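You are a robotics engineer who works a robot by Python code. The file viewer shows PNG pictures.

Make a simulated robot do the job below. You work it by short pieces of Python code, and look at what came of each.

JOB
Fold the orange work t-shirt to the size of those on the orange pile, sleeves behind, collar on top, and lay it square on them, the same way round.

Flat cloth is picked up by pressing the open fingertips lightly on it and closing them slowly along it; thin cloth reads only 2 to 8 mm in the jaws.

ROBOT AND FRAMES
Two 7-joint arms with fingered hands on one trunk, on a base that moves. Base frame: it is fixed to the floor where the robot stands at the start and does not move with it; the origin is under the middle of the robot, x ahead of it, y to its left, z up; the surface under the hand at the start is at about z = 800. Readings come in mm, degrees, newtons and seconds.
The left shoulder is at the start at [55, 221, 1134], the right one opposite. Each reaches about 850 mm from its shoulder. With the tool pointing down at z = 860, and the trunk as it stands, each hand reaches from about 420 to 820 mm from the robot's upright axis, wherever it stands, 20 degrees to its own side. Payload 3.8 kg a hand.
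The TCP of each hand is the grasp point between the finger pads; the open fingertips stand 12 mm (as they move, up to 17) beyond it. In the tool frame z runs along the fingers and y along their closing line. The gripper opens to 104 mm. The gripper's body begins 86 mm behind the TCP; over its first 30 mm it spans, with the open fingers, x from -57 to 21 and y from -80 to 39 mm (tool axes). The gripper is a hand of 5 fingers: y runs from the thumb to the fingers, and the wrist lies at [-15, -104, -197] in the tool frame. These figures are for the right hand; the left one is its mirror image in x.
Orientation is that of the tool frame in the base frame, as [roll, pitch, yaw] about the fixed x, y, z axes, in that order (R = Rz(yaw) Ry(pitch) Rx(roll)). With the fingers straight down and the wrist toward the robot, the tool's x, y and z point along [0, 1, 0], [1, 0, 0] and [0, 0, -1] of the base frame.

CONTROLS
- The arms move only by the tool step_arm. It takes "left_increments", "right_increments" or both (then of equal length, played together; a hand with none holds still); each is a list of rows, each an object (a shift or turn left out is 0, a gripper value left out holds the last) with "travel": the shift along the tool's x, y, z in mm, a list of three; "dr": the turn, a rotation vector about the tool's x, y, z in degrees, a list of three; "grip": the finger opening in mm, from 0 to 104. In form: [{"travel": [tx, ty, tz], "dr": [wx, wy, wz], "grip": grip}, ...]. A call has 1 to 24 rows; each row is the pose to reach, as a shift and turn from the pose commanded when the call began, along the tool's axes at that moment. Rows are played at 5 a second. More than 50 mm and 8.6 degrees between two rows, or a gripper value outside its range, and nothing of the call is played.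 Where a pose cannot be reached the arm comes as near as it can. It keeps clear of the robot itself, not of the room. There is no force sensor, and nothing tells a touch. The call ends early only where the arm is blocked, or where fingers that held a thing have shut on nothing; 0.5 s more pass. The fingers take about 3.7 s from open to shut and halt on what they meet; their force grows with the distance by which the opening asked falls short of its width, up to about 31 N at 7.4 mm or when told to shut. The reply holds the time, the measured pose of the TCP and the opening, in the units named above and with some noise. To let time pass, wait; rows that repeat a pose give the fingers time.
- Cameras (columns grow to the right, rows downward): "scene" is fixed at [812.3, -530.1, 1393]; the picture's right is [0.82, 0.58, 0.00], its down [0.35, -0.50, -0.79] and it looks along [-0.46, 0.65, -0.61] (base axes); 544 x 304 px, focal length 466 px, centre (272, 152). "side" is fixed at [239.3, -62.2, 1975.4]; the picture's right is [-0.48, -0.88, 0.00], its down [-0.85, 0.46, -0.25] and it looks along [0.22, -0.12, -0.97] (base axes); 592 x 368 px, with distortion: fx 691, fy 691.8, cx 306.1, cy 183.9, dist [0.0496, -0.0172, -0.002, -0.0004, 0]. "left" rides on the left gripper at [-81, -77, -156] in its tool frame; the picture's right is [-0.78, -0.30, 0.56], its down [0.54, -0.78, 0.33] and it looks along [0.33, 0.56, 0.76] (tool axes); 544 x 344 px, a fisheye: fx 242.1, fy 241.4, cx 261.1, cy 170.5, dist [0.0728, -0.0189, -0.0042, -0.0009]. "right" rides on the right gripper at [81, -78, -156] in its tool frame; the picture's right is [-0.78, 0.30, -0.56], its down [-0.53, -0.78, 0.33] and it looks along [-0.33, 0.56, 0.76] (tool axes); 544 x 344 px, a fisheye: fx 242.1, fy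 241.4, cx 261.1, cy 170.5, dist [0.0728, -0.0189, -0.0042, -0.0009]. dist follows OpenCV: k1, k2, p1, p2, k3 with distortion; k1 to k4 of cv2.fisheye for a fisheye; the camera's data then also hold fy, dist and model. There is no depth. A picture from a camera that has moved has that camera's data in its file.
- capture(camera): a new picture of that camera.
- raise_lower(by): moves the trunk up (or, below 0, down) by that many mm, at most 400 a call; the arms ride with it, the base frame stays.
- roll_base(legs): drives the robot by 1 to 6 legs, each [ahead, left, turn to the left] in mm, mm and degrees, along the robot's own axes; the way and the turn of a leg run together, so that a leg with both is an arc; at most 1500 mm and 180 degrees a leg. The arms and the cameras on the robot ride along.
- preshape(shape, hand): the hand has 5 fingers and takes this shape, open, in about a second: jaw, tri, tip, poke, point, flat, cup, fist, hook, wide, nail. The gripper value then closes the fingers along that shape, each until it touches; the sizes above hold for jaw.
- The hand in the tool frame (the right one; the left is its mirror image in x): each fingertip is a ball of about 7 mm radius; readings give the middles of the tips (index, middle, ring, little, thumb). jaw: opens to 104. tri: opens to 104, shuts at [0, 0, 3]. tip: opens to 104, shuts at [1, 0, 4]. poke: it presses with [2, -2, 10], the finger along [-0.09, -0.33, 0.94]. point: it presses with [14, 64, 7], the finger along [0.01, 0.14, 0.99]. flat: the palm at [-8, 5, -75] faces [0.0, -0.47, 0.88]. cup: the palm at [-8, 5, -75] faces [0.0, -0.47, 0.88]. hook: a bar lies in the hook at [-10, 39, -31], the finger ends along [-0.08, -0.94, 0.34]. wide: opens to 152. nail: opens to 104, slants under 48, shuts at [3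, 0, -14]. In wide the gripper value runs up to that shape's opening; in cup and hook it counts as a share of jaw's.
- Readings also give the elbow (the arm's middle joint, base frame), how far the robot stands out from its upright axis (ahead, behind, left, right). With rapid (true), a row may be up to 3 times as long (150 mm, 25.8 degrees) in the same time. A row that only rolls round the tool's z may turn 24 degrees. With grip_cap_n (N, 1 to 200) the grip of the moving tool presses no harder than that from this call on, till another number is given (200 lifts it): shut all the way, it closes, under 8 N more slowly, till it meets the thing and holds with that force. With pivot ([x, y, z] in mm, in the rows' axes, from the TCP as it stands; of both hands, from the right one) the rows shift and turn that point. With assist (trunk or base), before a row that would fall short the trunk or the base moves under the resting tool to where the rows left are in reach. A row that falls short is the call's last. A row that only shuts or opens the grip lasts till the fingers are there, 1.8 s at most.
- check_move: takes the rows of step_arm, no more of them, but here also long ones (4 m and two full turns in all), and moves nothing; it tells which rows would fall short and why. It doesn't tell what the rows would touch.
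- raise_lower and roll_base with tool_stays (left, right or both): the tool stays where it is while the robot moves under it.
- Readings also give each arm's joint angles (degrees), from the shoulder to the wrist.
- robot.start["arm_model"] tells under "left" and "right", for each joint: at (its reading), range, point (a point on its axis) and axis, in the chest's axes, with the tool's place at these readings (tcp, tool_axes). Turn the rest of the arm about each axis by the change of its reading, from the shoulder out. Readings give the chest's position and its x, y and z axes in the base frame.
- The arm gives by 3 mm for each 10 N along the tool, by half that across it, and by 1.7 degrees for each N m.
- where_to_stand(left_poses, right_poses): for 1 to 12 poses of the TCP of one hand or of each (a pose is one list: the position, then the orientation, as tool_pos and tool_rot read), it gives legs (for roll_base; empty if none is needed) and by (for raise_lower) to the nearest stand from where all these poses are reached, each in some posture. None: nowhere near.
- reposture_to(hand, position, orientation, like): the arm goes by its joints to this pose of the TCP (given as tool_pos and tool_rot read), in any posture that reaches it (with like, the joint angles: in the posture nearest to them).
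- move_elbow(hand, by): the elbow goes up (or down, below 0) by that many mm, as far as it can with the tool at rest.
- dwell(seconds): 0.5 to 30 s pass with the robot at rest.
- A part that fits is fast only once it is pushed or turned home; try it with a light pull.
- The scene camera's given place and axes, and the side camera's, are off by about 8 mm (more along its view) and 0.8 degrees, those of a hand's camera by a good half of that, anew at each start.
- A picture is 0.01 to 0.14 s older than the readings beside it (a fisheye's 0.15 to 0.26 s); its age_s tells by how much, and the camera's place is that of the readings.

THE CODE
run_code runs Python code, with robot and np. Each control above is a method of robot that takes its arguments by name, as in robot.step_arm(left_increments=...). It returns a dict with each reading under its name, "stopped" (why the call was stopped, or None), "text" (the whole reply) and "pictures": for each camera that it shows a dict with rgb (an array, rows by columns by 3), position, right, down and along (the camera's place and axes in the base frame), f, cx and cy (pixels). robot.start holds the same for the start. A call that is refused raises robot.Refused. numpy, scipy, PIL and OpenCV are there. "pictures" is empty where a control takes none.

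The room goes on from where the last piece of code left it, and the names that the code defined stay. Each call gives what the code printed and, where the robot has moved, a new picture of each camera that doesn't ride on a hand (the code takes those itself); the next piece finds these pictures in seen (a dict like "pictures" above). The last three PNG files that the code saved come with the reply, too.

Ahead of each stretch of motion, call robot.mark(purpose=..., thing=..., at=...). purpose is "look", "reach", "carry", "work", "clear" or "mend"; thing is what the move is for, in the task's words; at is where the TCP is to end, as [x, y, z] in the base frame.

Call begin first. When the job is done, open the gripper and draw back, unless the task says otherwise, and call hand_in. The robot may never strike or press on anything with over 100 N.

Request:
begin()

```text
The code runs in /workdir/runs/start0.
time_s: 0.0
left_tool_pos: [520.8, 69.5, 1101.6]
left_tool_rot: [179.7, 0.2, 89.7]
left_finger_gap: 103.6
left_shape: jaw
left_fingertips: [[-5.9, 58.4, 2.9], [10.9, 59.2, 4.0], [27.8, 59.8, 0.4], [43.3, 56.6, -18.6], [0.1, -59.4, 1.6]]
left_joint angles: [104.3, 35.4, -68.2, 106.6, 66.0, -98.4, 64.2]
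left_elbow: [305.9, 367.9, 1168.1]
right_tool_pos: [448.4, -301.2, 1094.5]
right_tool_rot: [179.8, -0.1, 90.2]
right_finger_gap: 103.6
right_shape: jaw
right_fingertips: [[5.9, 58.4, 3.1], [-10.5, 59.5, 4.9], [-29.0, 59.0, -0.1], [-42.4, 56.6, -18.8], [-0.5, -58.8, 2.2]]
right_joint angles: [15.2, 108.4, 16.3, 124.5, 94.7, -68.0, 41.0]
right_elbow: [71.9, -496.1, 1236.0]
trunk travel left (down, up): [-213.0, 244.0]
robot x, y, heading: [-0.6, 0.5, -0.2]
stands out: [600.0, 320.0, 440.0, 570.0]
chest position: [15.3, -0.1, 1139.7]
chest axes: [[0.9878, 0.0, -0.1559], [0.0, 1.0, 0.0001], [0.1559, -0.0001, 0.9878]]
at 0 s; pictures: scene, side
```

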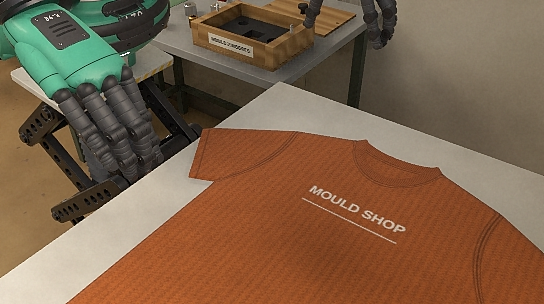

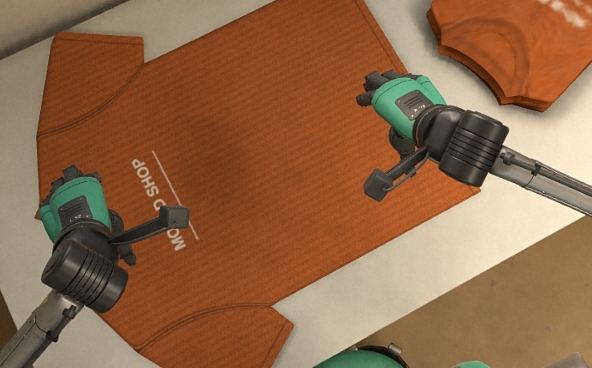

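```python
from PIL import Image
import cv2, json
print(robot.start.keys())
print(robot.start['arm_model'])
P={}
for c in ['scene','side','left','right']:
    r=robot.capture(camera=c)
    p=r['pictures'][c]; P[c]=p
    print(c,{k:v for k,v in p.items() if k!='rgb'})
    im=Image.fromarray(p['rgb']); im=im.resize((im.width*2,im.height*2),Image.LANCZOS); im.save(f'{c}0.png')
import os; print(os.listdir('.'))
```

```text
dict_keys(['stopped', 'text', 'time_s', 'left_tool_pos', 'left_tool_rot', 'left_finger_gap', 'left_shape', 'left_fingertips', 'left_joint angles', 'left_elbow', 'right_tool_pos', 'right_tool_rot', 'right_finger_gap', 'right_shape', 'right_fingertips', 'right_joint angles', 'right_elbow', 'trunk travel left (down, up)', 'robot x, y, heading', 'stands out', 'chest position', 'chest axes', 'pictures', 'arm_model'])
{'left': {'at': [104.31, 35.42, -68.19, 106.59, 66.03, -98.42, 64.21], 'range': [[-66.0, 170.0], [-23.0, 147.0], [-147.0, 147.0], [2.0, 144.0], [-164.0, 164.0], [-115.0, 115.0], [-172.0, 172.0]], 'point': [[39.7, 152.1, 0.2], [39.7, 221.2, 0.2], [108.9, 271.9, 17.9], [283.0, 368.0, 73.6], [328.5, 284.6, 127.1], [370.0, 86.0, 219.7], [409.8, 85.6, 181.6]], 'axis': [[0.0, -1.0, 0.0001], [-0.2473, 0.0001, 0.9689], [-0.7896, -0.5796, -0.2015], [0.4383, -0.3029, -0.8463], [-0.1861, 0.8905, -0.4151], [-0.6255, -0.4332, -0.6489], [-0.7223, 0.007, 0.6915]], 'slides': [False, False, False, False, False, False, False], 'tcp': [504.7, 69.5, 41.8], 'tool_axes': [[0.0065, 1.0, -0.0033], [0.987, -0.0059, 0.1607], [0.1607, -0.0043, -0.987]]}, 'right': {'at': [15.2, 108.4, 16.35, 124.51, 94.66, -68.03, 41.0], 'range': [[-66.0, 170.0], [-23.0, 147.0], [-147.0, 147.0], [2.0, 144.0], [-164.0, 164.0], [-115.0, 115.0], [-172.0, 172.0]], 'point': [[39.7, -152.0, 0.2], [39.7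, -221.0, 0.2], [32.4, -304.2, 26.9], [40.8, -495.5, 104.3], [132.1, -453.0, 146.2], [299.8, -316.8, 201.3], [339.6, -316.6, 163.2]], 'axis': [[0.0, -1.0, 0.0001], [-0.965, 0.0, -0.2623], [-0.0828, -0.9489, 0.3046], [-0.5105, 0.3029, 0.8048], [0.7522, 0.6108, 0.2473], [0.4568, -0.7537, 0.4725], [0.7219, 0.0036, -0.692]], 'slides': [False, False, False, False, False, False, False], 'tcp': [434.5, -301.1, 23.3], 'tool_axes': [[-0.0036, 1.0, 0.0015], [0.9871, 0.0033, 0.16], [0.16, 0.002, -0.9871]]}}
scene {'position': array([ 812.3, -530.1, 1393. ]), 'right': array([0.8155, 0.5788, 0.    ]), 'down': array([ 0.353 , -0.4974, -0.7924]), 'along': array([-0.4586,  0.6462, -0.61  ]), 'f': 465.5, 'cx': 272.0, 'cy': 152.0, 'age_s': 0.064}
side {'position': array([ 239.3,  -62.2, 1975.4]), 'right': array([-0.4806, -0.8769,  0.    ]), 'down': array([-0.8483,  0.4649, -0.2536]), 'along': array([ 0.2224, -0.1219, -0.9673]), 'f': 691.0, 'cx': 306.1, 'cy': 183.9, 'fy': 691.8, 'dist': array([ 0.0496, -0.0172, -0.002 , -0.0004,  0.    ]), 'model': 'radial', 'age_s': 0.069}
left {'position': array([ 442.2,  -11.2, 1257.4]), 'right': array([-0.2997, -0.7759, -0.5551]), 'down': array([-0.7719,  0.5391, -0.3369]), 'along': array([ 0.5607,  0.3275, -0.7605]), 'f': 242.1, 'cx': 261.1, 'cy': 170.5, 'fy': 241.4, 'dist': array([ 0.0728, -0.0189, -0.0042, -0.0009]), 'model': 'fisheye', 'age_s': 0.188}
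right {'position': array([ 369.8, -221.2, 1250.3]), 'right': array([ 0.2963, -0.777 ,  0.5555]), 'down': array([-0.7746, -0.5357, -0.3361]), 'along': array([ 0.5587, -0.3307, -0.7606]), 'f': 242.1, 'cx': 261.1, 'cy': 170.5, 'fy': 241.4, 'dist': array([ 0.0728, -0.0189, -0.0042, -0.0009]), 'model': 'fisheye', 'age_s': 0.212}
['now.json', '.link', 'left0.png', '.new', '.mark', 'side0.png', '.shown', 'right0.png', 'scene0.png', 'printed.txt', 'pics']
at 0 s; pictures: side0.png, left0.png, right0.png
```

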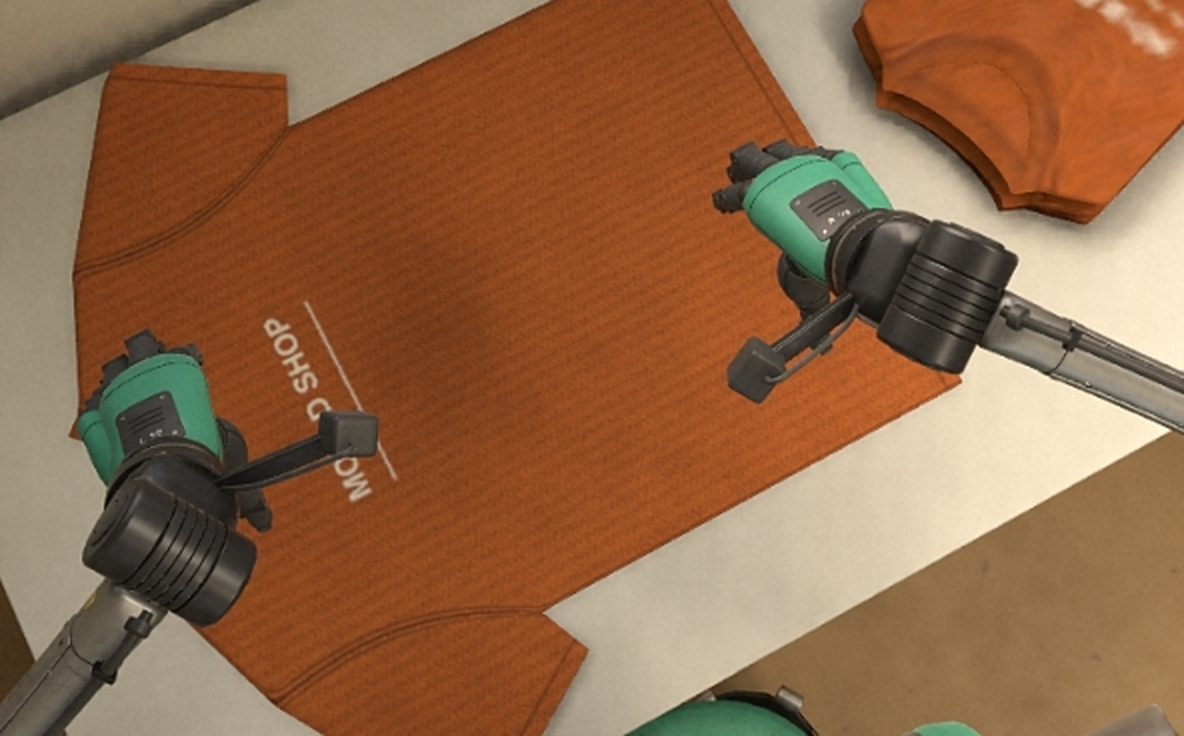

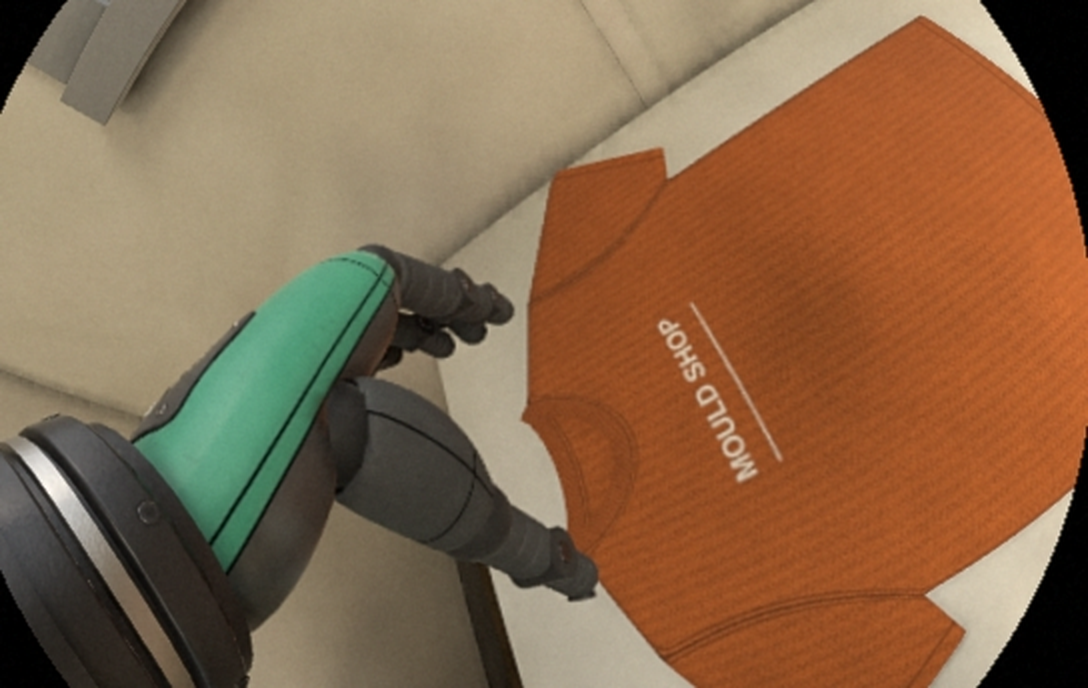

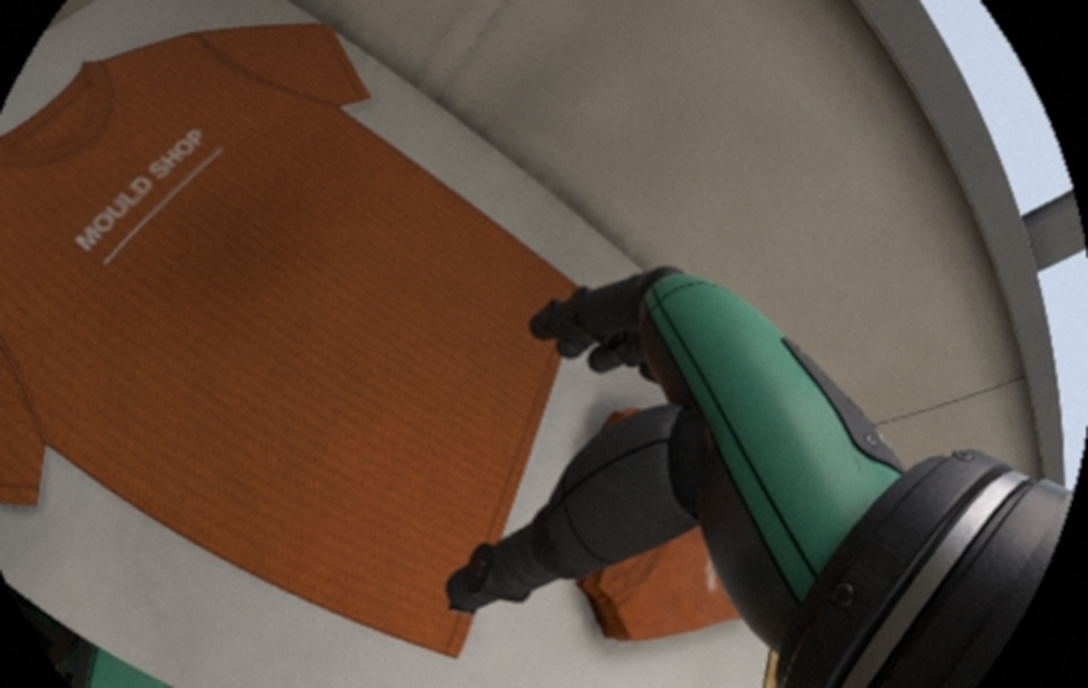

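View /workdir/runs/start0/scene0.png

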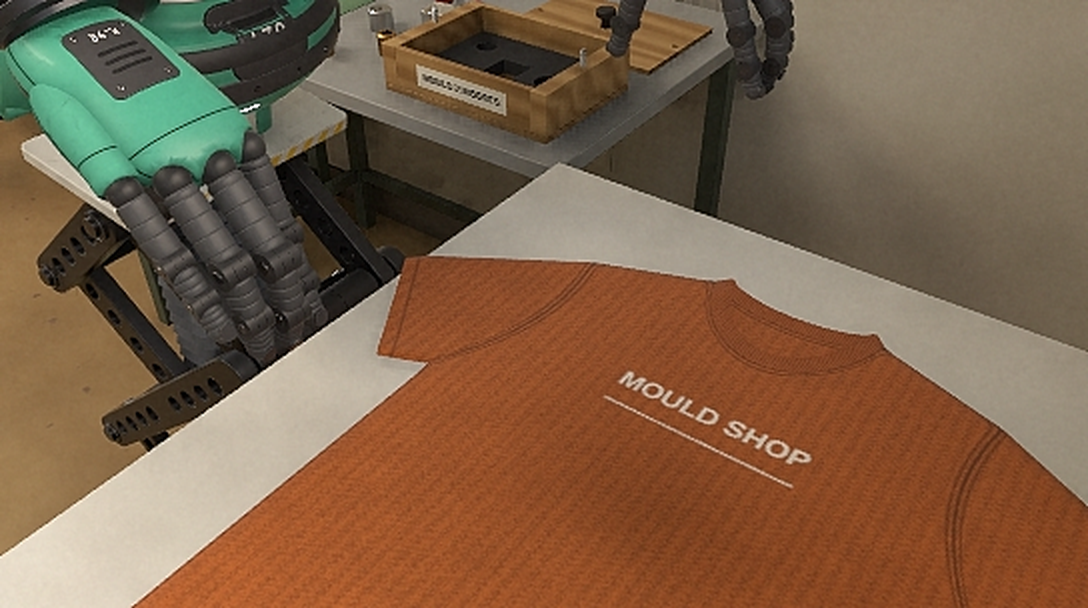

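```python
from PIL import ImageDraw
def proj(p, X):
    X=np.asarray(X,float); d=X-p['position']
    x=d@p['right']; y=d@p['down']; z=d@p['along']
    m=p.get('model'); fy=p.get('fy',p['f'])
    if m=='fisheye':
        r=np.hypot(x,y); th=np.arctan2(r,z); k=p['dist']
        td=th*(1+k[0]*th**2+k[1]*th**4+k[2]*th**6+k[3]*th**8)
        s=td/np.maximum(r,1e-9); u=x*s; v=y*s
        bad=th>1.35
    else:
        u=x/z; v=y/z; bad=z<=0
        if m=='radial':
            k1,k2,p1,p2,k3=p['dist']; r2=u*u+v*v; bad=bad|(r2>1)
            g=1+k1*r2+k2*r2**2+k3*r2**3
            u,v=u*g+2*p1*u*v+p2*(r2+2*u*u), v*g+p1*(r2+2*v*v)+2*p2*u*v
    U=u*p['f']+p['cx']; V=v*fy+p['cy']
    U=np.where(bad,-1e4,U); V=np.where(bad,-1e4,V)
    return np.stack([U,V],-1)
def ray(p,u,v):
    m=p.get('model'); fy=p.get('fy',p['f'])
    K=np.array([[p['f'],0,p['cx']],[0,fy,p['cy']],[0,0,1]])
    pt=np.array([[[u,v]]],float)
    if m=='fisheye':
        a=(u-p['cx'])/p['f']; b=(v-p['cy'])/fy; td=np.hypot(a,b); k=p['dist']; th=td
        for i in range(30):
            f=th*(1+k[0]*th**2+k[1]*th**4+k[2]*th**6+k[3]*th**8)-td
            th-=f/(1+3*k[0]*th**2+5*k[1]*th**4+7*k[2]*th**6+9*k[3]*th**8)
        s=np.sin(th)/max(td,1e-9); d=a*s*p['right']+b*s*p['down']+np.cos(th)*p['along']
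    else:
        if m=='radial': a,b=cv2.undistortPoints(pt,K,np.array(p['dist']))[0,0]
        else: a,b=(u-p['cx'])/p['f'],(v-p['cy'])/fy
        d=a*p['right']+b*p['down']+p['along']
    return d/np.linalg.norm(d)
def hit(p,u,v,z=800):
    d=ray(p,u,v); return p['position']+d*(z-p['position'][2])/d[2]
def ortho(p,z=800,xr=(100,1100),yr=(-900,500),s=1.0,grid=100,name=None):
    # up = +x, left = +y
    xs=np.arange(xr[1],xr[0],-1/s); ys=np.arange(yr[1],yr[0],-1/s)
    Y,X=np.meshgrid(ys,xs); W=np.stack([X,Y,np.full_like(X,z)],-1)
    uv=proj(p,W).astype(np.float32)
    im=cv2.remap(p['rgb'],uv[...,0],uv[...,1],cv2.INTER_CUBIC)
    im=Image.fromarray(im)
    if grid:
        d=ImageDraw.Draw(im,'RGBA')
        for x in range(int(np.ceil(xr[0]/grid))*grid,xr[1]+1,grid):
            r=(xr[1]-x)*s; d.line([(0,r),(im.width,r)],fill=(0,255,255,70)); d.text((2,r+1),str(x),fill=(0,255,255,255))
        for y in range(int(np.ceil(yr[0]/grid))*grid,yr[1]+1,grid):
            c=(yr[1]-y)*s; d.line([(c,0),(c,im.height)],fill=(0,255,255,70)); d.text((c+2,2),str(y),fill=(0,255,255,255))
    if name: im.save(name)
    return im
for c in ['side','left','right']:
    ortho(P[c],name=f'o_{c}.png')
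ortho(P['scene'],name='o_scene.png')
```

```text
at 0 s; pictures: o_left.png, o_right.png, o_scene.png
```

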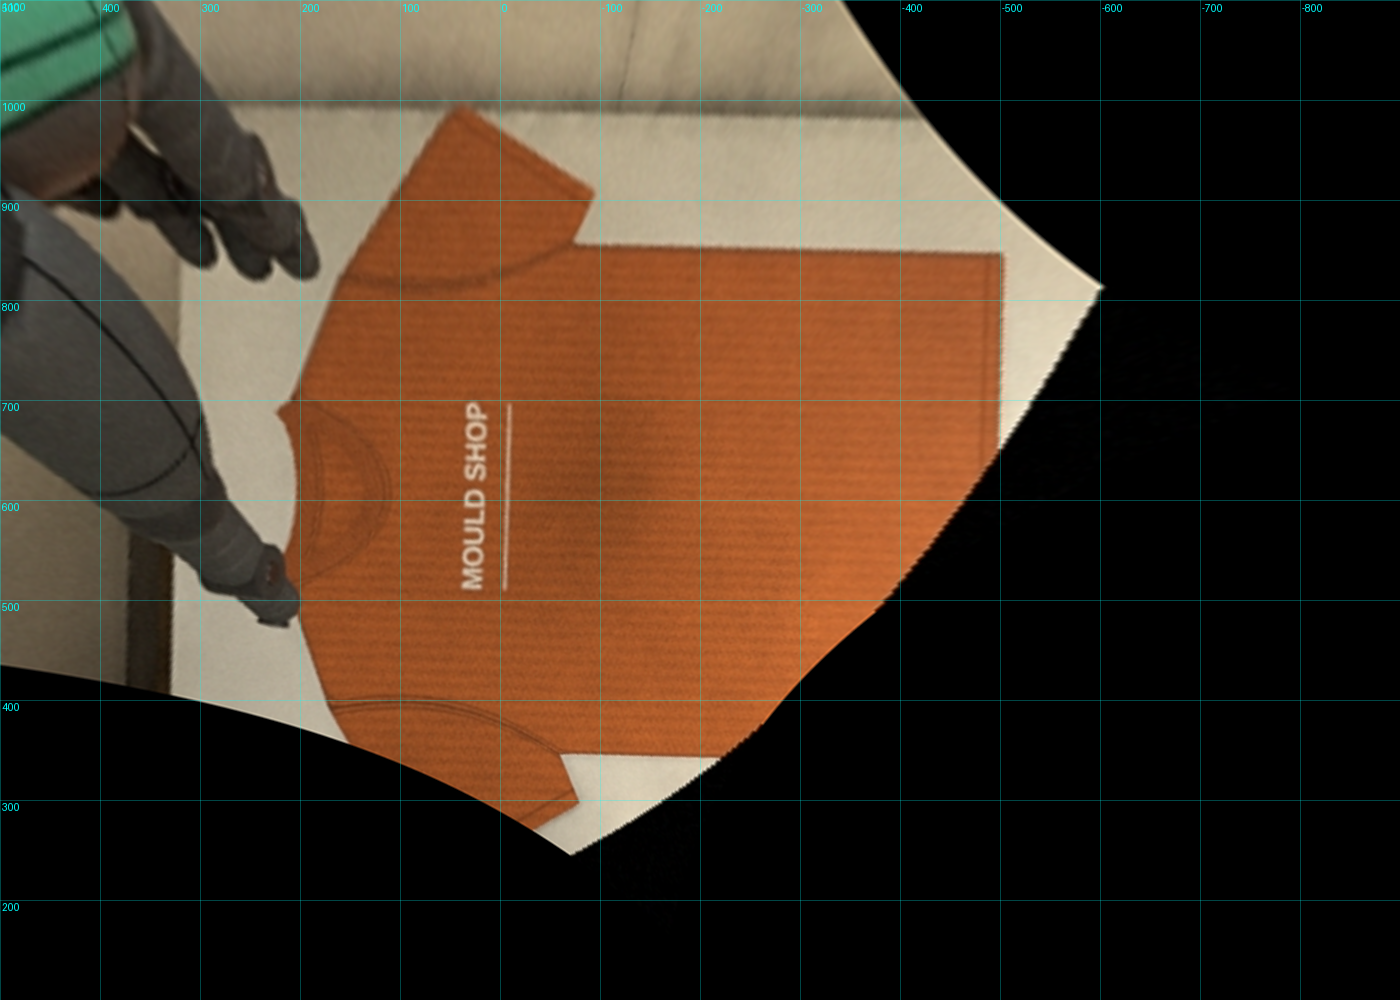

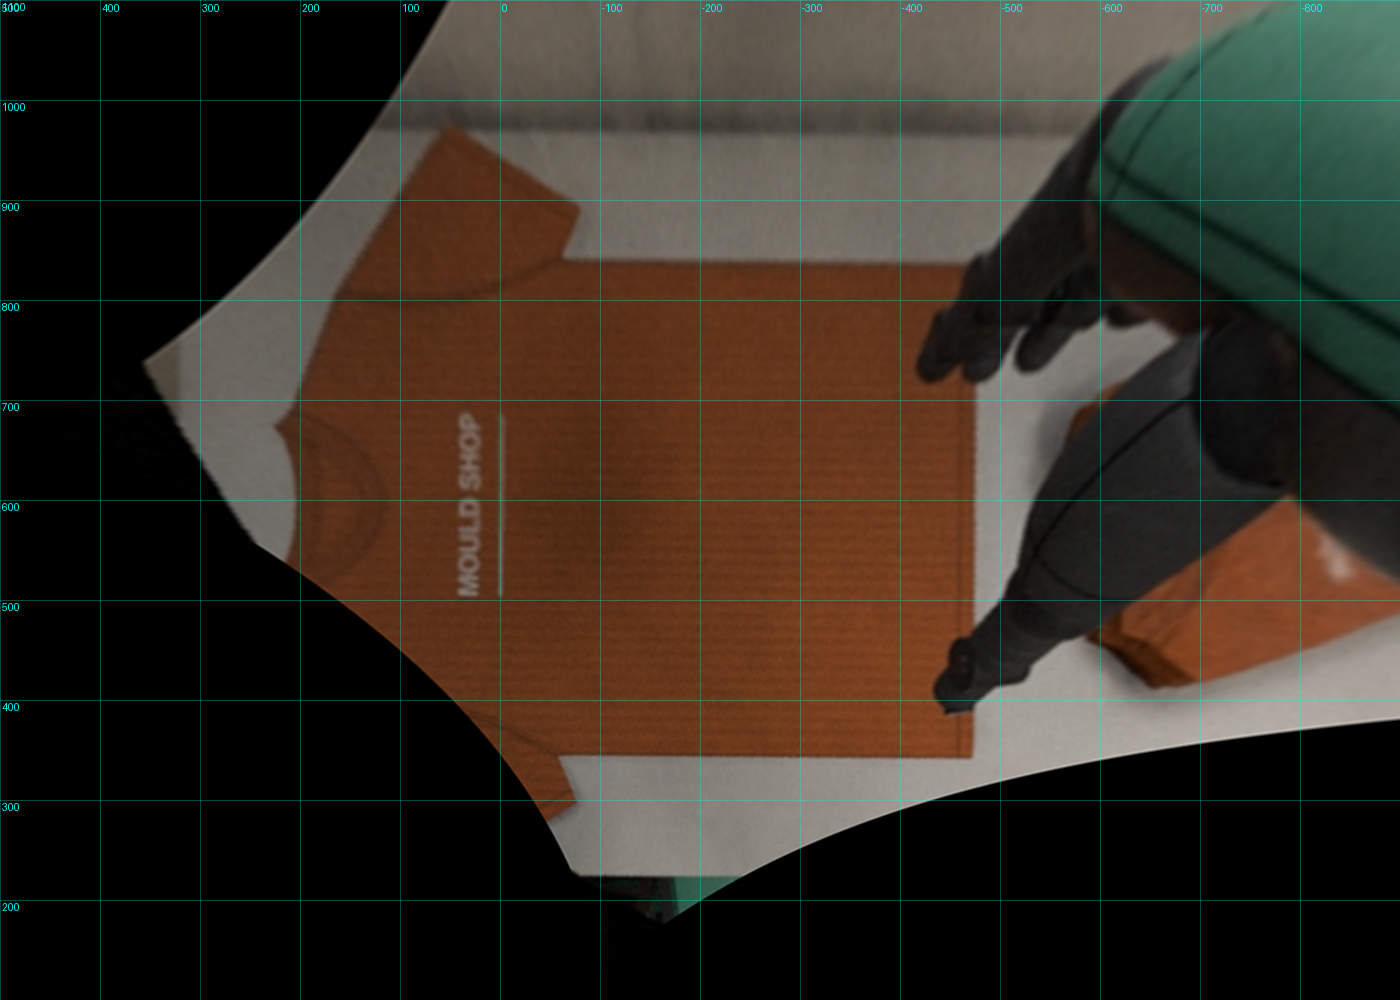

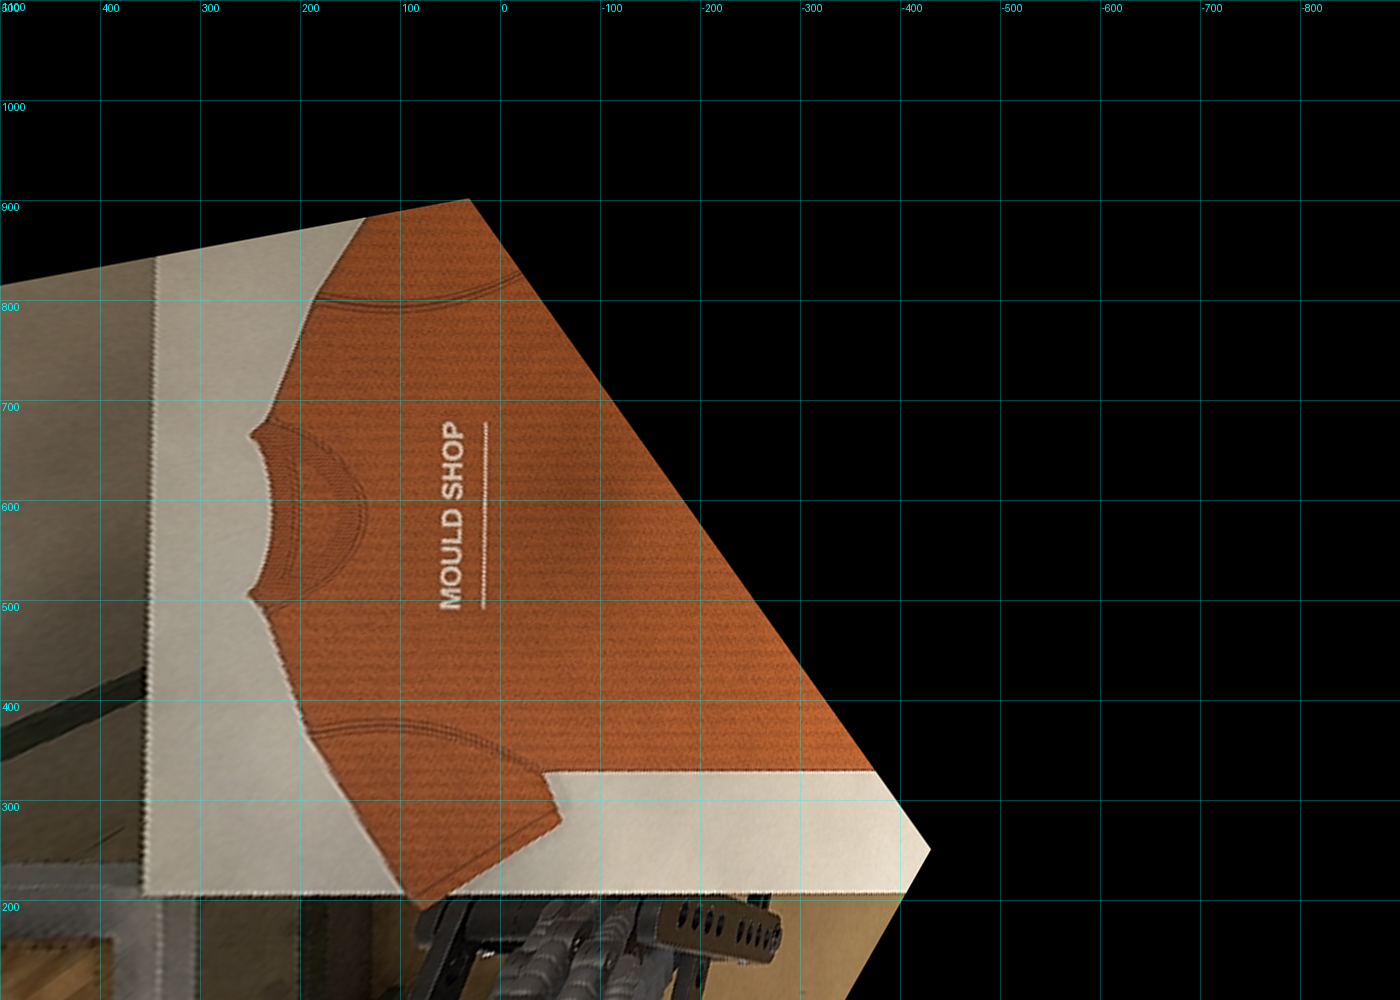

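View /workdir/runs/start0/o_side.png

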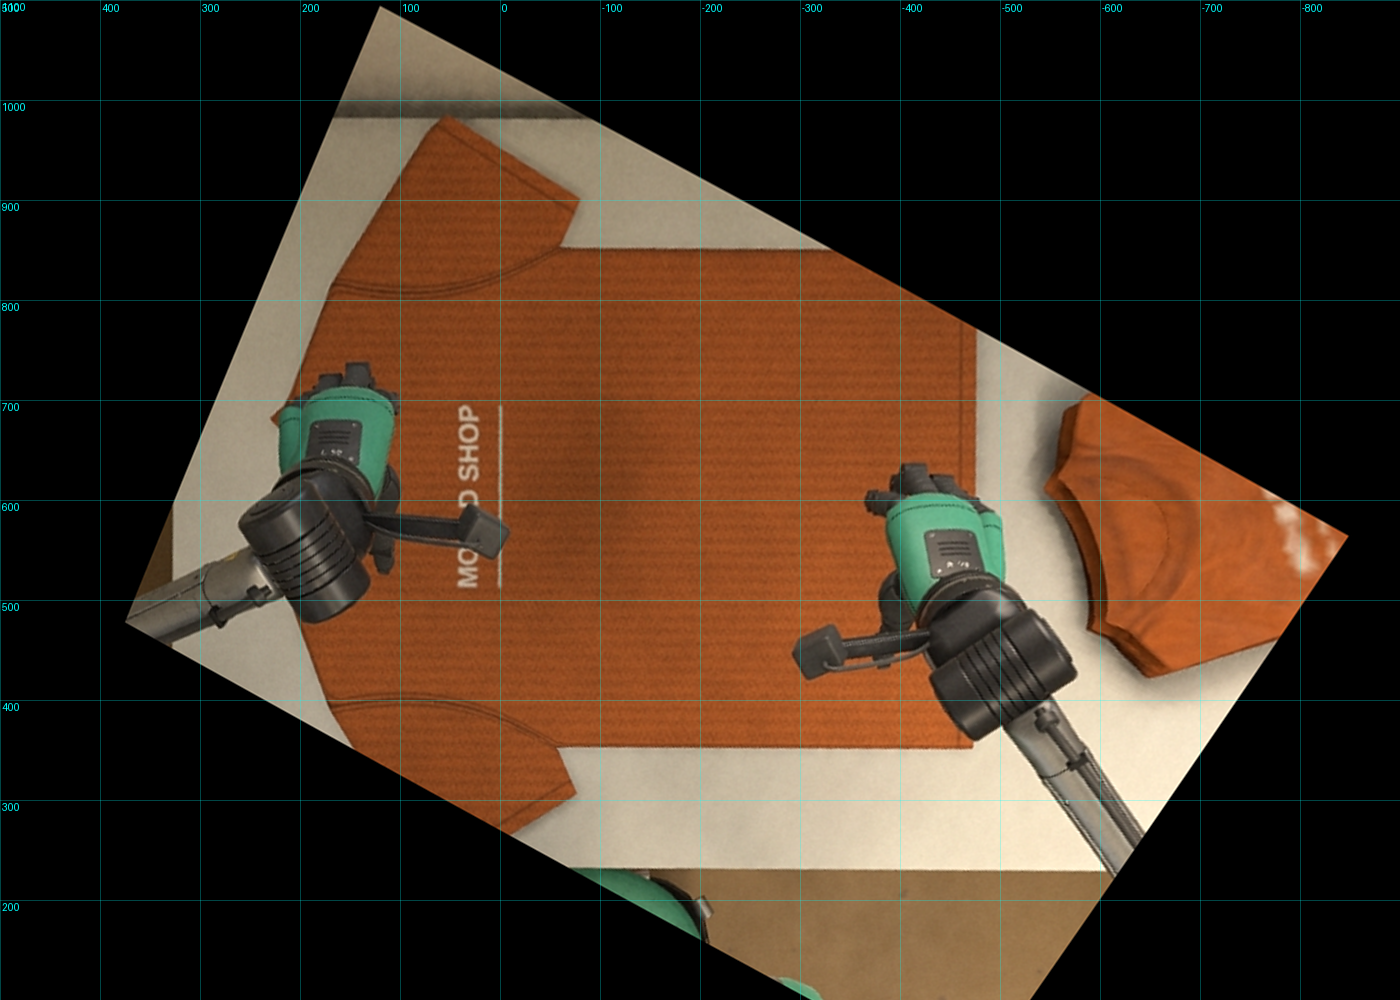

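```python
def cap(c,n=4):
    ims=[]
    for i in range(n):
        p=robot.capture(camera=c)['pictures'][c]; ims.append(p['rgb'].astype(float))
    p=dict(p); p['rgb']=np.clip(np.mean(ims,0),0,255).astype(np.uint8); return p
P0={c:cap(c,6) for c in ['scene','side','left','right']}
r=robot.capture(camera='side'); print(r['text'])
guess={'side':{'fst':(984,55),'fsl':(901,-80),'fa':(853,-60),'na':(354,-57),'nsl':(307,-77),'nh':(352,-473),'lf':(695,-1),'ln':(512,1),'cf':(682,229)},
'left':{'fst':(996,42),'fsl':(907,-96),'fa':(856,-74),'na':(347,-60),'nsl':(298,-79),'fh':(846,-504),'lf':(696,-10),'ln':(510,-5),'cf':(688,224)},
'right':{'fst':(976,53),'fsl':(893,-80),'fa':(842,-62),'na':(346,-58),'nsl':(298,-77),'nh':(343,-472),'lf':(686,-2),'ln':(504,-1),'cf':(674,226)},
'scene':{'na':(329,-44),'nsl':(280,-62),'nst':(189,78),'lf':(678,14),'ln':(491,17),'cf':(665,253),'cn':(506,253)}}
def sheet(guess,PP,name,h=20,s=4):
    W=Image.new('RGB',(9*2*h*s,len(guess)*2*h*s))
    for i,(c,g) in enumerate(guess.items()):
        for j,(k,(x,y)) in enumerate(g.items()):
            im=ortho(PP[c],xr=(x-h,x+h),yr=(y-h,y+h),s=s,grid=0)
            d=ImageDraw.Draw(im); m=h*s
            d.line([(m-8,m),(m+8,m)],fill=(0,255,255)); d.line([(m,m-8),(m,m+8)],fill=(0,255,255)); d.text((2,2),c+' '+k,fill=(0,255,0))
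            W.paste(im,(j*2*h*s,i*2*h*s))
    W.save(name)
sheet(guess,P0,'sheet.png')
im=Image.fromarray(P0['side']['rgb']).crop((400,0,592,130)).resize((192*6,130*6),Image.BICUBIC); im.save('pile_side.png')
im=Image.fromarray(np.clip(P0['right']['rgb']*1.5,0,255).astype(np.uint8)).crop((260,180,420,344)).resize((160*6,164*6),Image.BICUBIC); im.save('pile_right.png')
```

```text
taken
at 0 s; pictures: sheet.png, pile_side.png, pile_right.png
```

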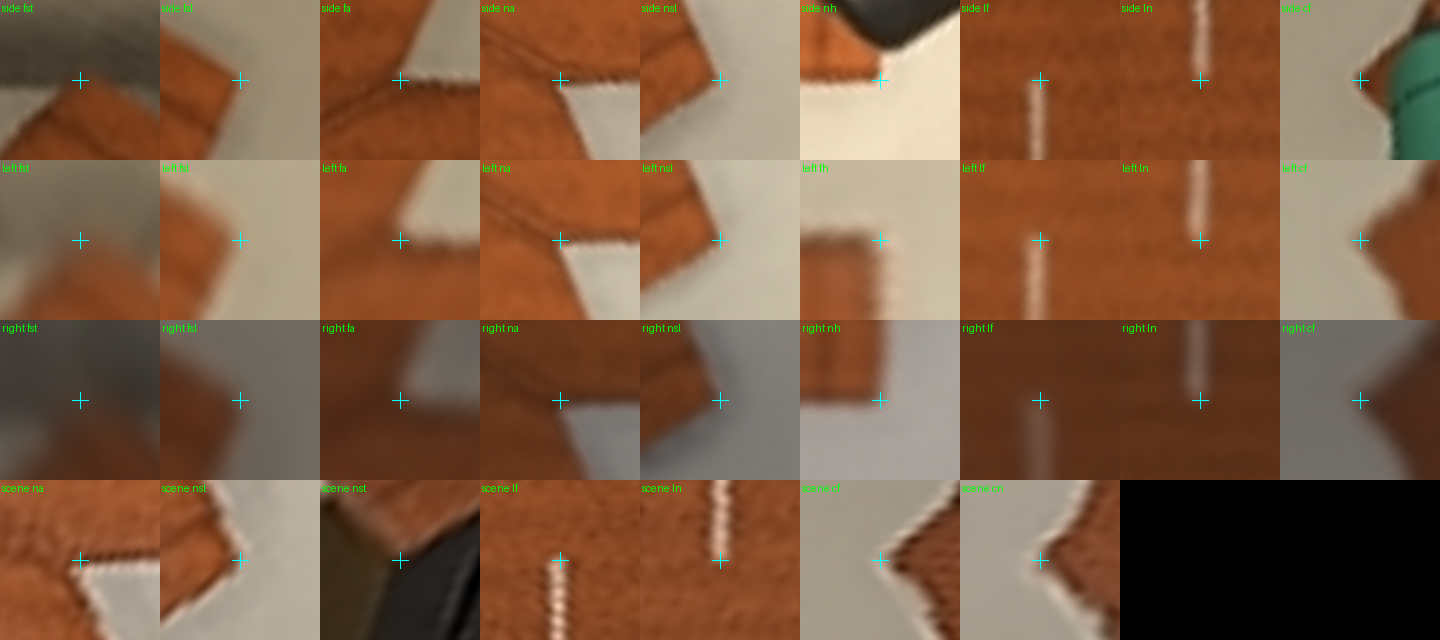

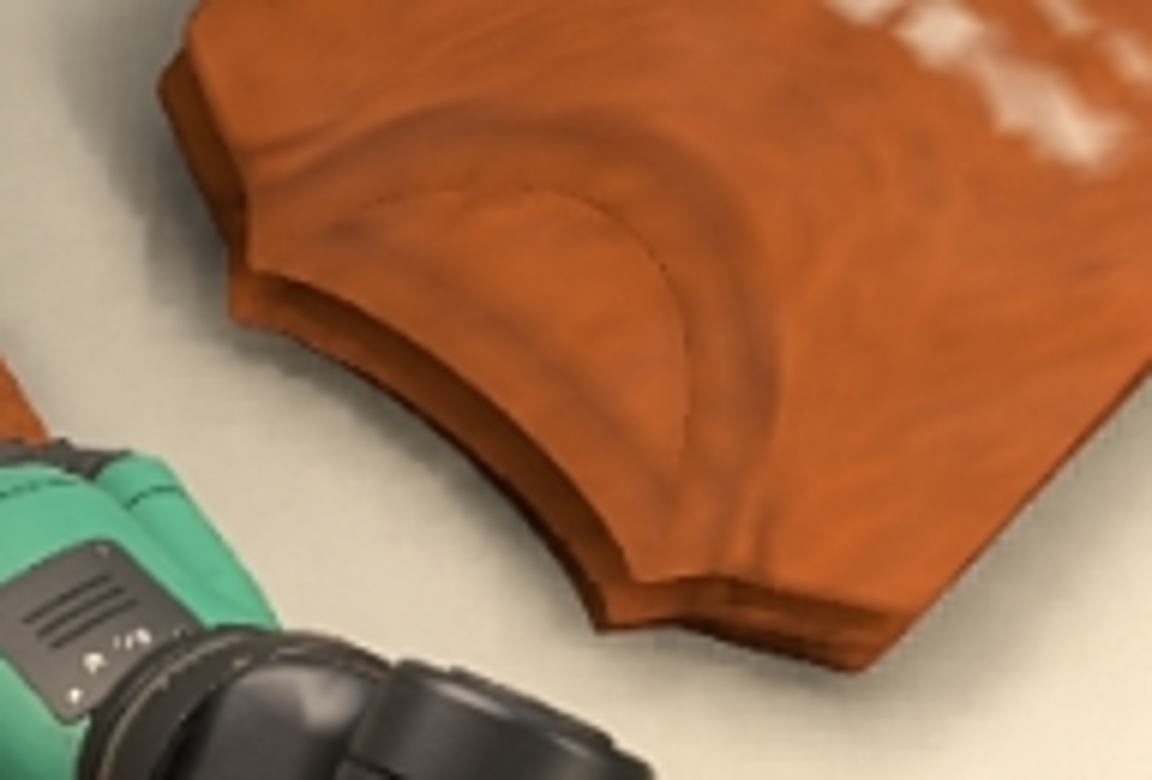

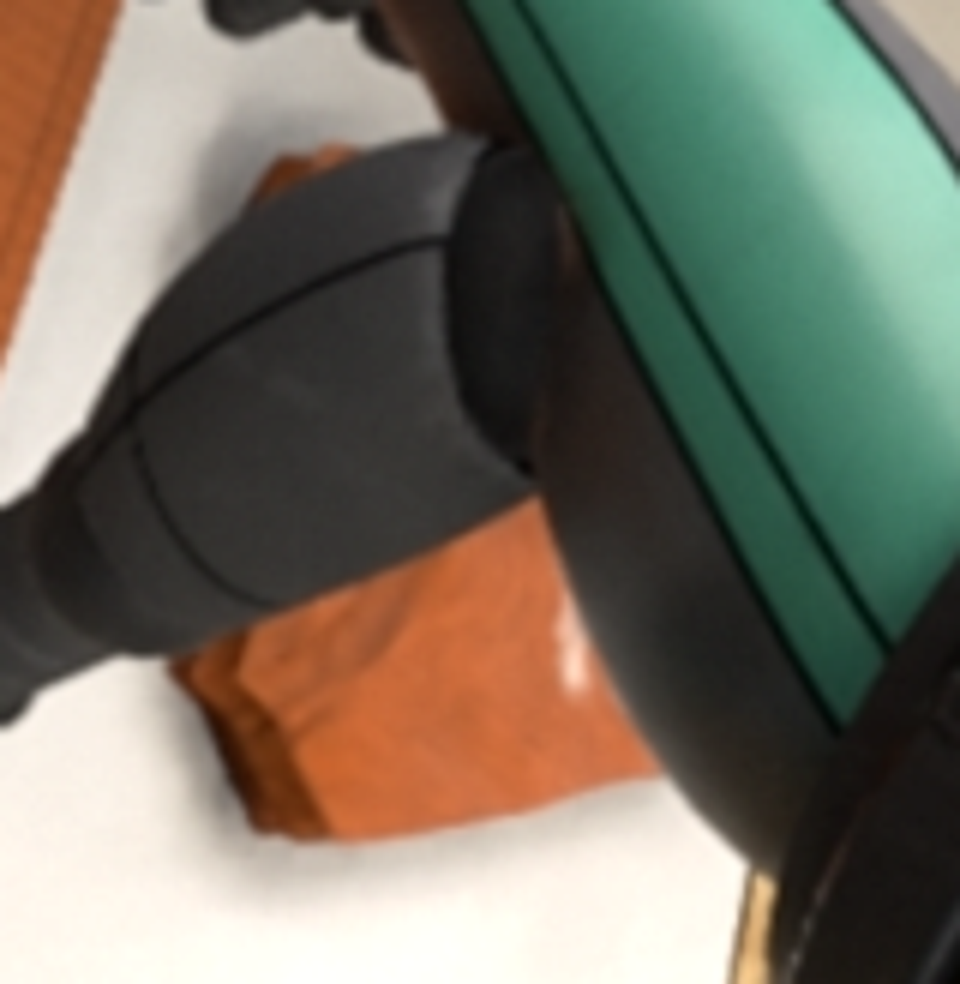

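```python
from scipy.optimize import least_squares
from scipy.spatial.transform import Rotation as Rot
obs=[]
for c,g in guess.items():
    for k,(x,y) in g.items():
        if k in('fst','nst'): continue
        obs.append((c,k,proj(P0[c],[x,y,800]),0.6))
def cs(u,v): return np.array([400+(u+0.5)/6-0.5,(v+0.5)/6-0.5])
def cr(u,v): return np.array([260+(u+0.5)/6-0.5,180+(v+0.5)/6-0.5])
pile={'Ptcn':(cs(637,582),cr(240,672)),'Ptsn':(cs(915,615),cr(335,835)),'Plcn':(cs(600,630),cr(170,665)),'Plsn':(cs(860,670),cr(258,828)),'Ptsf':(cs(188,35),cr(335,148)),'Plsf':(cs(160,88),cr(280,158)),'PM':(cs(1085,150),cr(575,680))}
for k,(a,b) in pile.items():
    obs.append(('side',k,a,1.2)); obs.append(('right',k,b,1.2))
cams=['scene','side','left','right']
keys=sorted({o[1] for o in obs})
def pert(p,d):
    q=dict(p); R=Rot.from_rotvec(np.radians(d[3:6])).as_matrix()
    q['position']=p['position']+d[:3]
    for k in('right','down','along'): q[k]=R@p[k]
    return q
x0=[0]*24+[800]
for k in keys:
    o=[o for o in obs if o[1]==k][0]; x0+=list(hit(P0[o[0]],*o[2],z=830 if k[0]=='P' else 800))
def res(x):
    r=[]; C={c:pert(P0[c],x[6*i:6*i+6]) for i,c in enumerate(cams)}
    for i,c in enumerate(cams):
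        s=(6,0.55) if i<2 else (4,0.35)
        r+=list(x[6*i:6*i+3]/s[0])+list(x[6*i+3:6*i+6]/s[1])
    r.append((x[24]-802)/8)
    X={k:x[25+3*j:28+3*j] for j,k in enumerate(keys)}
    for k in keys:
        if k[0]!='P': r.append((X[k][2]-x[24])/(3 if k in('fsl','nsl') else 0.5))
    for c,k,uv,s in obs: r+=list((proj(C[c],X[k])-uv)/s)
    return np.array(r)
S=least_squares(res,np.array(x0,float)); x=S.x
cov=np.linalg.inv(S.jac.T@S.jac); sd=np.sqrt(np.diag(cov))
print('cost',S.cost,'z',x[24],sd[24])
for i,c in enumerate(cams): print(c,x[6*i:6*i+6].round(2))
for j,k in enumerate(keys): print(k,x[25+3*j:28+3*j].round(1),sd[25+3*j:28+3*j].round(1))
CAL={c:x[6*i:6*i+6].copy() for i,c in enumerate(cams)}
C0={c:pert(P0[c],CAL[c]) for c in cams}
ZT=x[24]
ortho(C0['side'],z=ZT,name='o_side.png')
```

```text
cost 8.573746005145308 z 806.3698121686044 4.304641046052583
scene [ 1.59  0.58 -4.67 -0.59 -0.07 -0.4 ]
side [-2.43 -1.08  0.9   0.03  0.14 -0.51]
left [-0.35  0.87 -4.29  0.09  0.19  0.66]
right [ 0.73 -0.65  4.87  0.02 -0.05 -0.39]
PM [ 505.3 -766.8  860.2] [4.8 8.7 9.8]
Plcn [ 460.8 -587.9  804.4] [ 4.5  8.3 13.1]
Plsf [ 663.6 -552.   839.2] [ 6.5  7.1 11.6]
Plsn [ 410.3 -642.2  816.2] [ 4.1  8.1 11.2]
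Ptcn [ 459.8 -586.8  845.7] [ 4.3  7.6 11.1]
Ptsf [ 663.8 -556.6  866.4] [ 6.1  6.8 10.4]
Ptsn [ 411.8 -647.8  851.2] [4.1 7.6 9.9]
cf [677.3 223.  806.4] [3.8 4.4 4.3]
cn [523.5 224.3 806.4] [3.9 5.1 4.3]
fa [843.9 -65.9 806.4] [4.4 3.6 4.3]
fh [ 838.5 -484.1  806.4] [5.4 5.9 4.3]
fsl [890.7 -86.  808.5] [4.9 3.6 4.9]
lf [687.7  -5.6 806.4] [3.5 3.4 4.3]
ln [506.2  -2.5 806.4] [3.1 3.3 4.3]
na [348.1 -58.7 806.3] [3.1 3.2 4.3]
nh [ 342.5 -471.9  806.4] [3.4 4.  4.3]
nsl [300.8 -77.6 807.2] [3.2 3.2 4.5]
at 0 s; pictures: o_side.png
```

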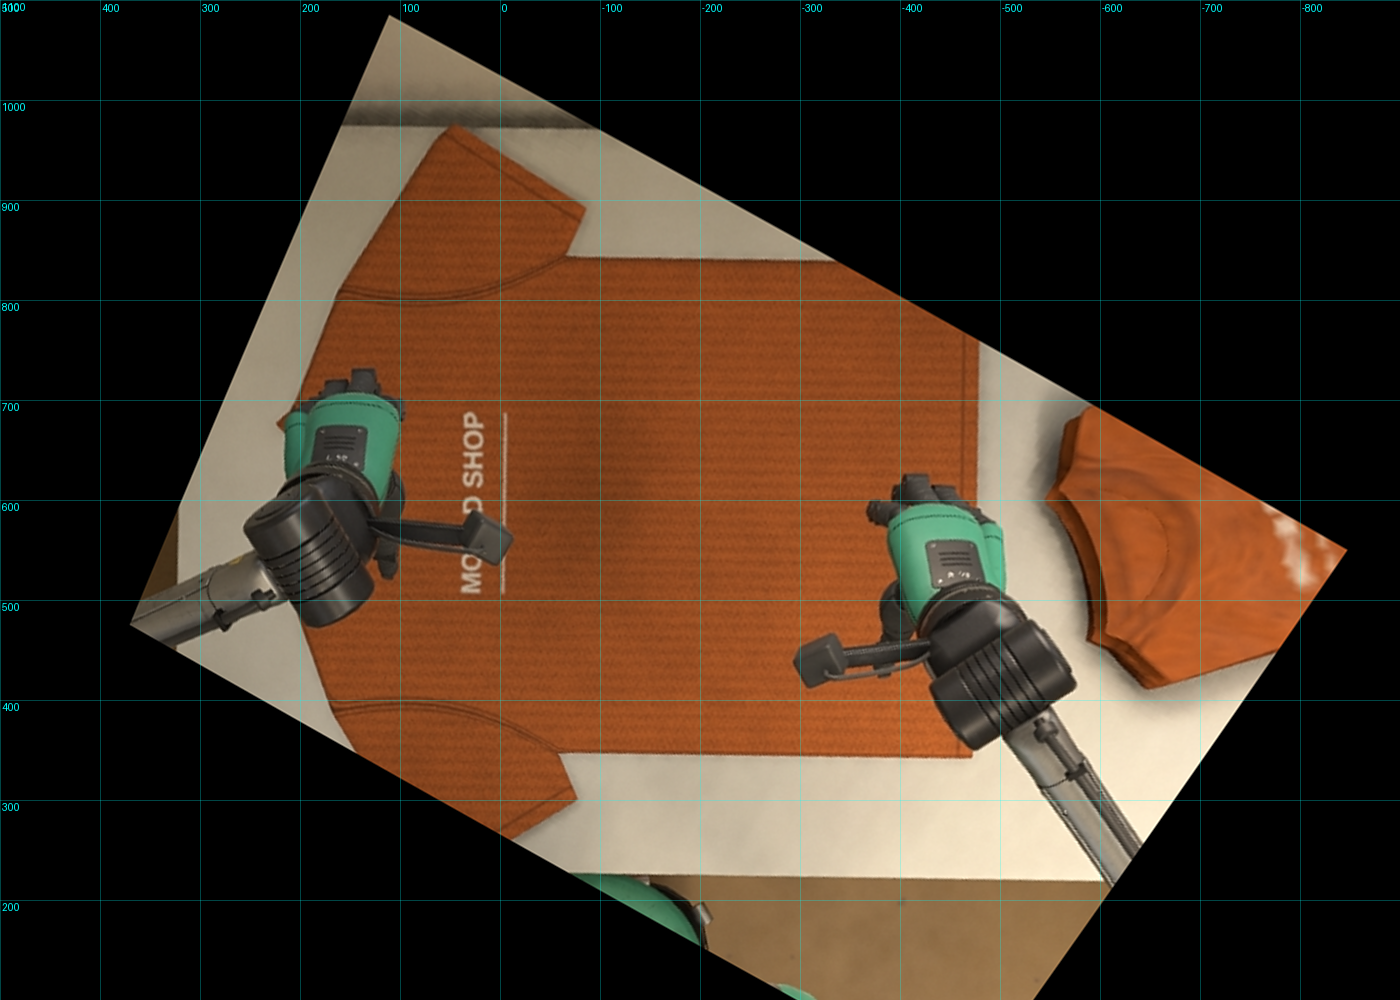

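```python
from scipy.spatial.transform import Slerp
R0=np.array([[0,1,0],[1,0,0],[0,0,-1.]]).T
def Rt(yaw=0,tilt=0,side=0):
    # yaw about base z; tilt>0: fingertips point toward tool +y (away from the wrist side)
    return Rot.from_euler('z',yaw,degrees=True).as_matrix()@Rot.from_euler('y',-tilt,degrees=True).as_matrix()@Rot.from_euler('x',side,degrees=True).as_matrix()@R0
def eul(R): return list(Rot.from_matrix(R).as_euler('xyz',degrees=True))
def meas(r,h): return np.array(r[h+'_tool_pos'],float),Rot.from_euler('xyz',r[h+'_tool_rot'],degrees=True).as_matrix()
CMD={h:meas(robot.start,h) for h in('left','right')}
def rows(h,poses):
    p0,Rr=CMD[h]; out=[]
    for q in poses:
        d={'travel':[float(v) for v in Rr.T@(np.array(q[0],float)-p0)],'dr':[float(v) for v in Rot.from_matrix(Rr.T@q[1]).as_rotvec(degrees=True)]}
        if len(q)>2 and q[2] is not None: d['grip']=float(q[2])
        out.append(d)
    return out
def chk(L=None,Rr=None):
    kw={}
    if L: kw['left_increments']=rows('left',L)
    if Rr: kw['right_increments']=rows('right',Rr)
    r=robot.check_move(**kw); print(r['text']); return r
print(Rt(0,30)[:,2])
for sh in (0,140):
    print('shift',sh)
    L=[((464,168+sh,860),Rt()),((464,168+sh,812),Rt()),((640,168+sh,1080),Rt()),((400,168+sh,825),Rt(0,25)),((670,168+sh,812),Rt()),((450,168+sh,1080),Rt()),((700,168+sh,825),Rt()),((740,168+sh,825),Rt())]
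    Rr=[((p[0]-8,p[1]-620,p[2]),R) for p,R in L]
    chk(L,Rr)
```

```text
[ 0.5        0.        -0.8660254]
shift 0
left hand would fall short: row 4 (row 4: joint 4 at its end (1 is at the shoulder); short by 55.0 mm and 4.0 degrees; another posture of the arm reaches the last pose; with assist the robot looks for a place from which the rows are in reach)
right hand would fall short: row 8 (row 8: the arm is stretched; short by 11.0 mm and 0.0 degrees; the last pose is in reach with the trunk moved by -150.0 mm; with assist the robot looks for a place from which the rows are in reach)
left fingertips at the last pose, as now bent (base frame): [[798.0, 162.0, 822.0], [799.0, 179.0, 821.0], [800.0, 196.0, 825.0], [797.0, 211.0, 844.0], [681.0, 168.0, 823.0]]
right fingertips at the last pose, as now bent (base frame): [[790.0, -446.0, 822.0], [791.0, -463.0, 821.0], [791.0, -480.0, 825.0], [789.0, -495.0, 844.0], [673.0, -452.0, 823.0]]
shift 140
every row is in reach
left fingertips at the last pose, as now bent (base frame): [[798.0, 302.0, 822.0], [799.0, 319.0, 821.0], [800.0, 336.0, 825.0], [797.0, 351.0, 844.0], [681.0, 308.0, 823.0]]
right fingertips at the last pose, as now bent (base frame): [[790.0, -306.0, 822.0], [791.0, -323.0, 821.0], [791.0, -340.0, 825.0], [789.0, -355.0, 844.0], [673.0, -312.0, 823.0]]
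at 0 s; pictures: scene, side
```

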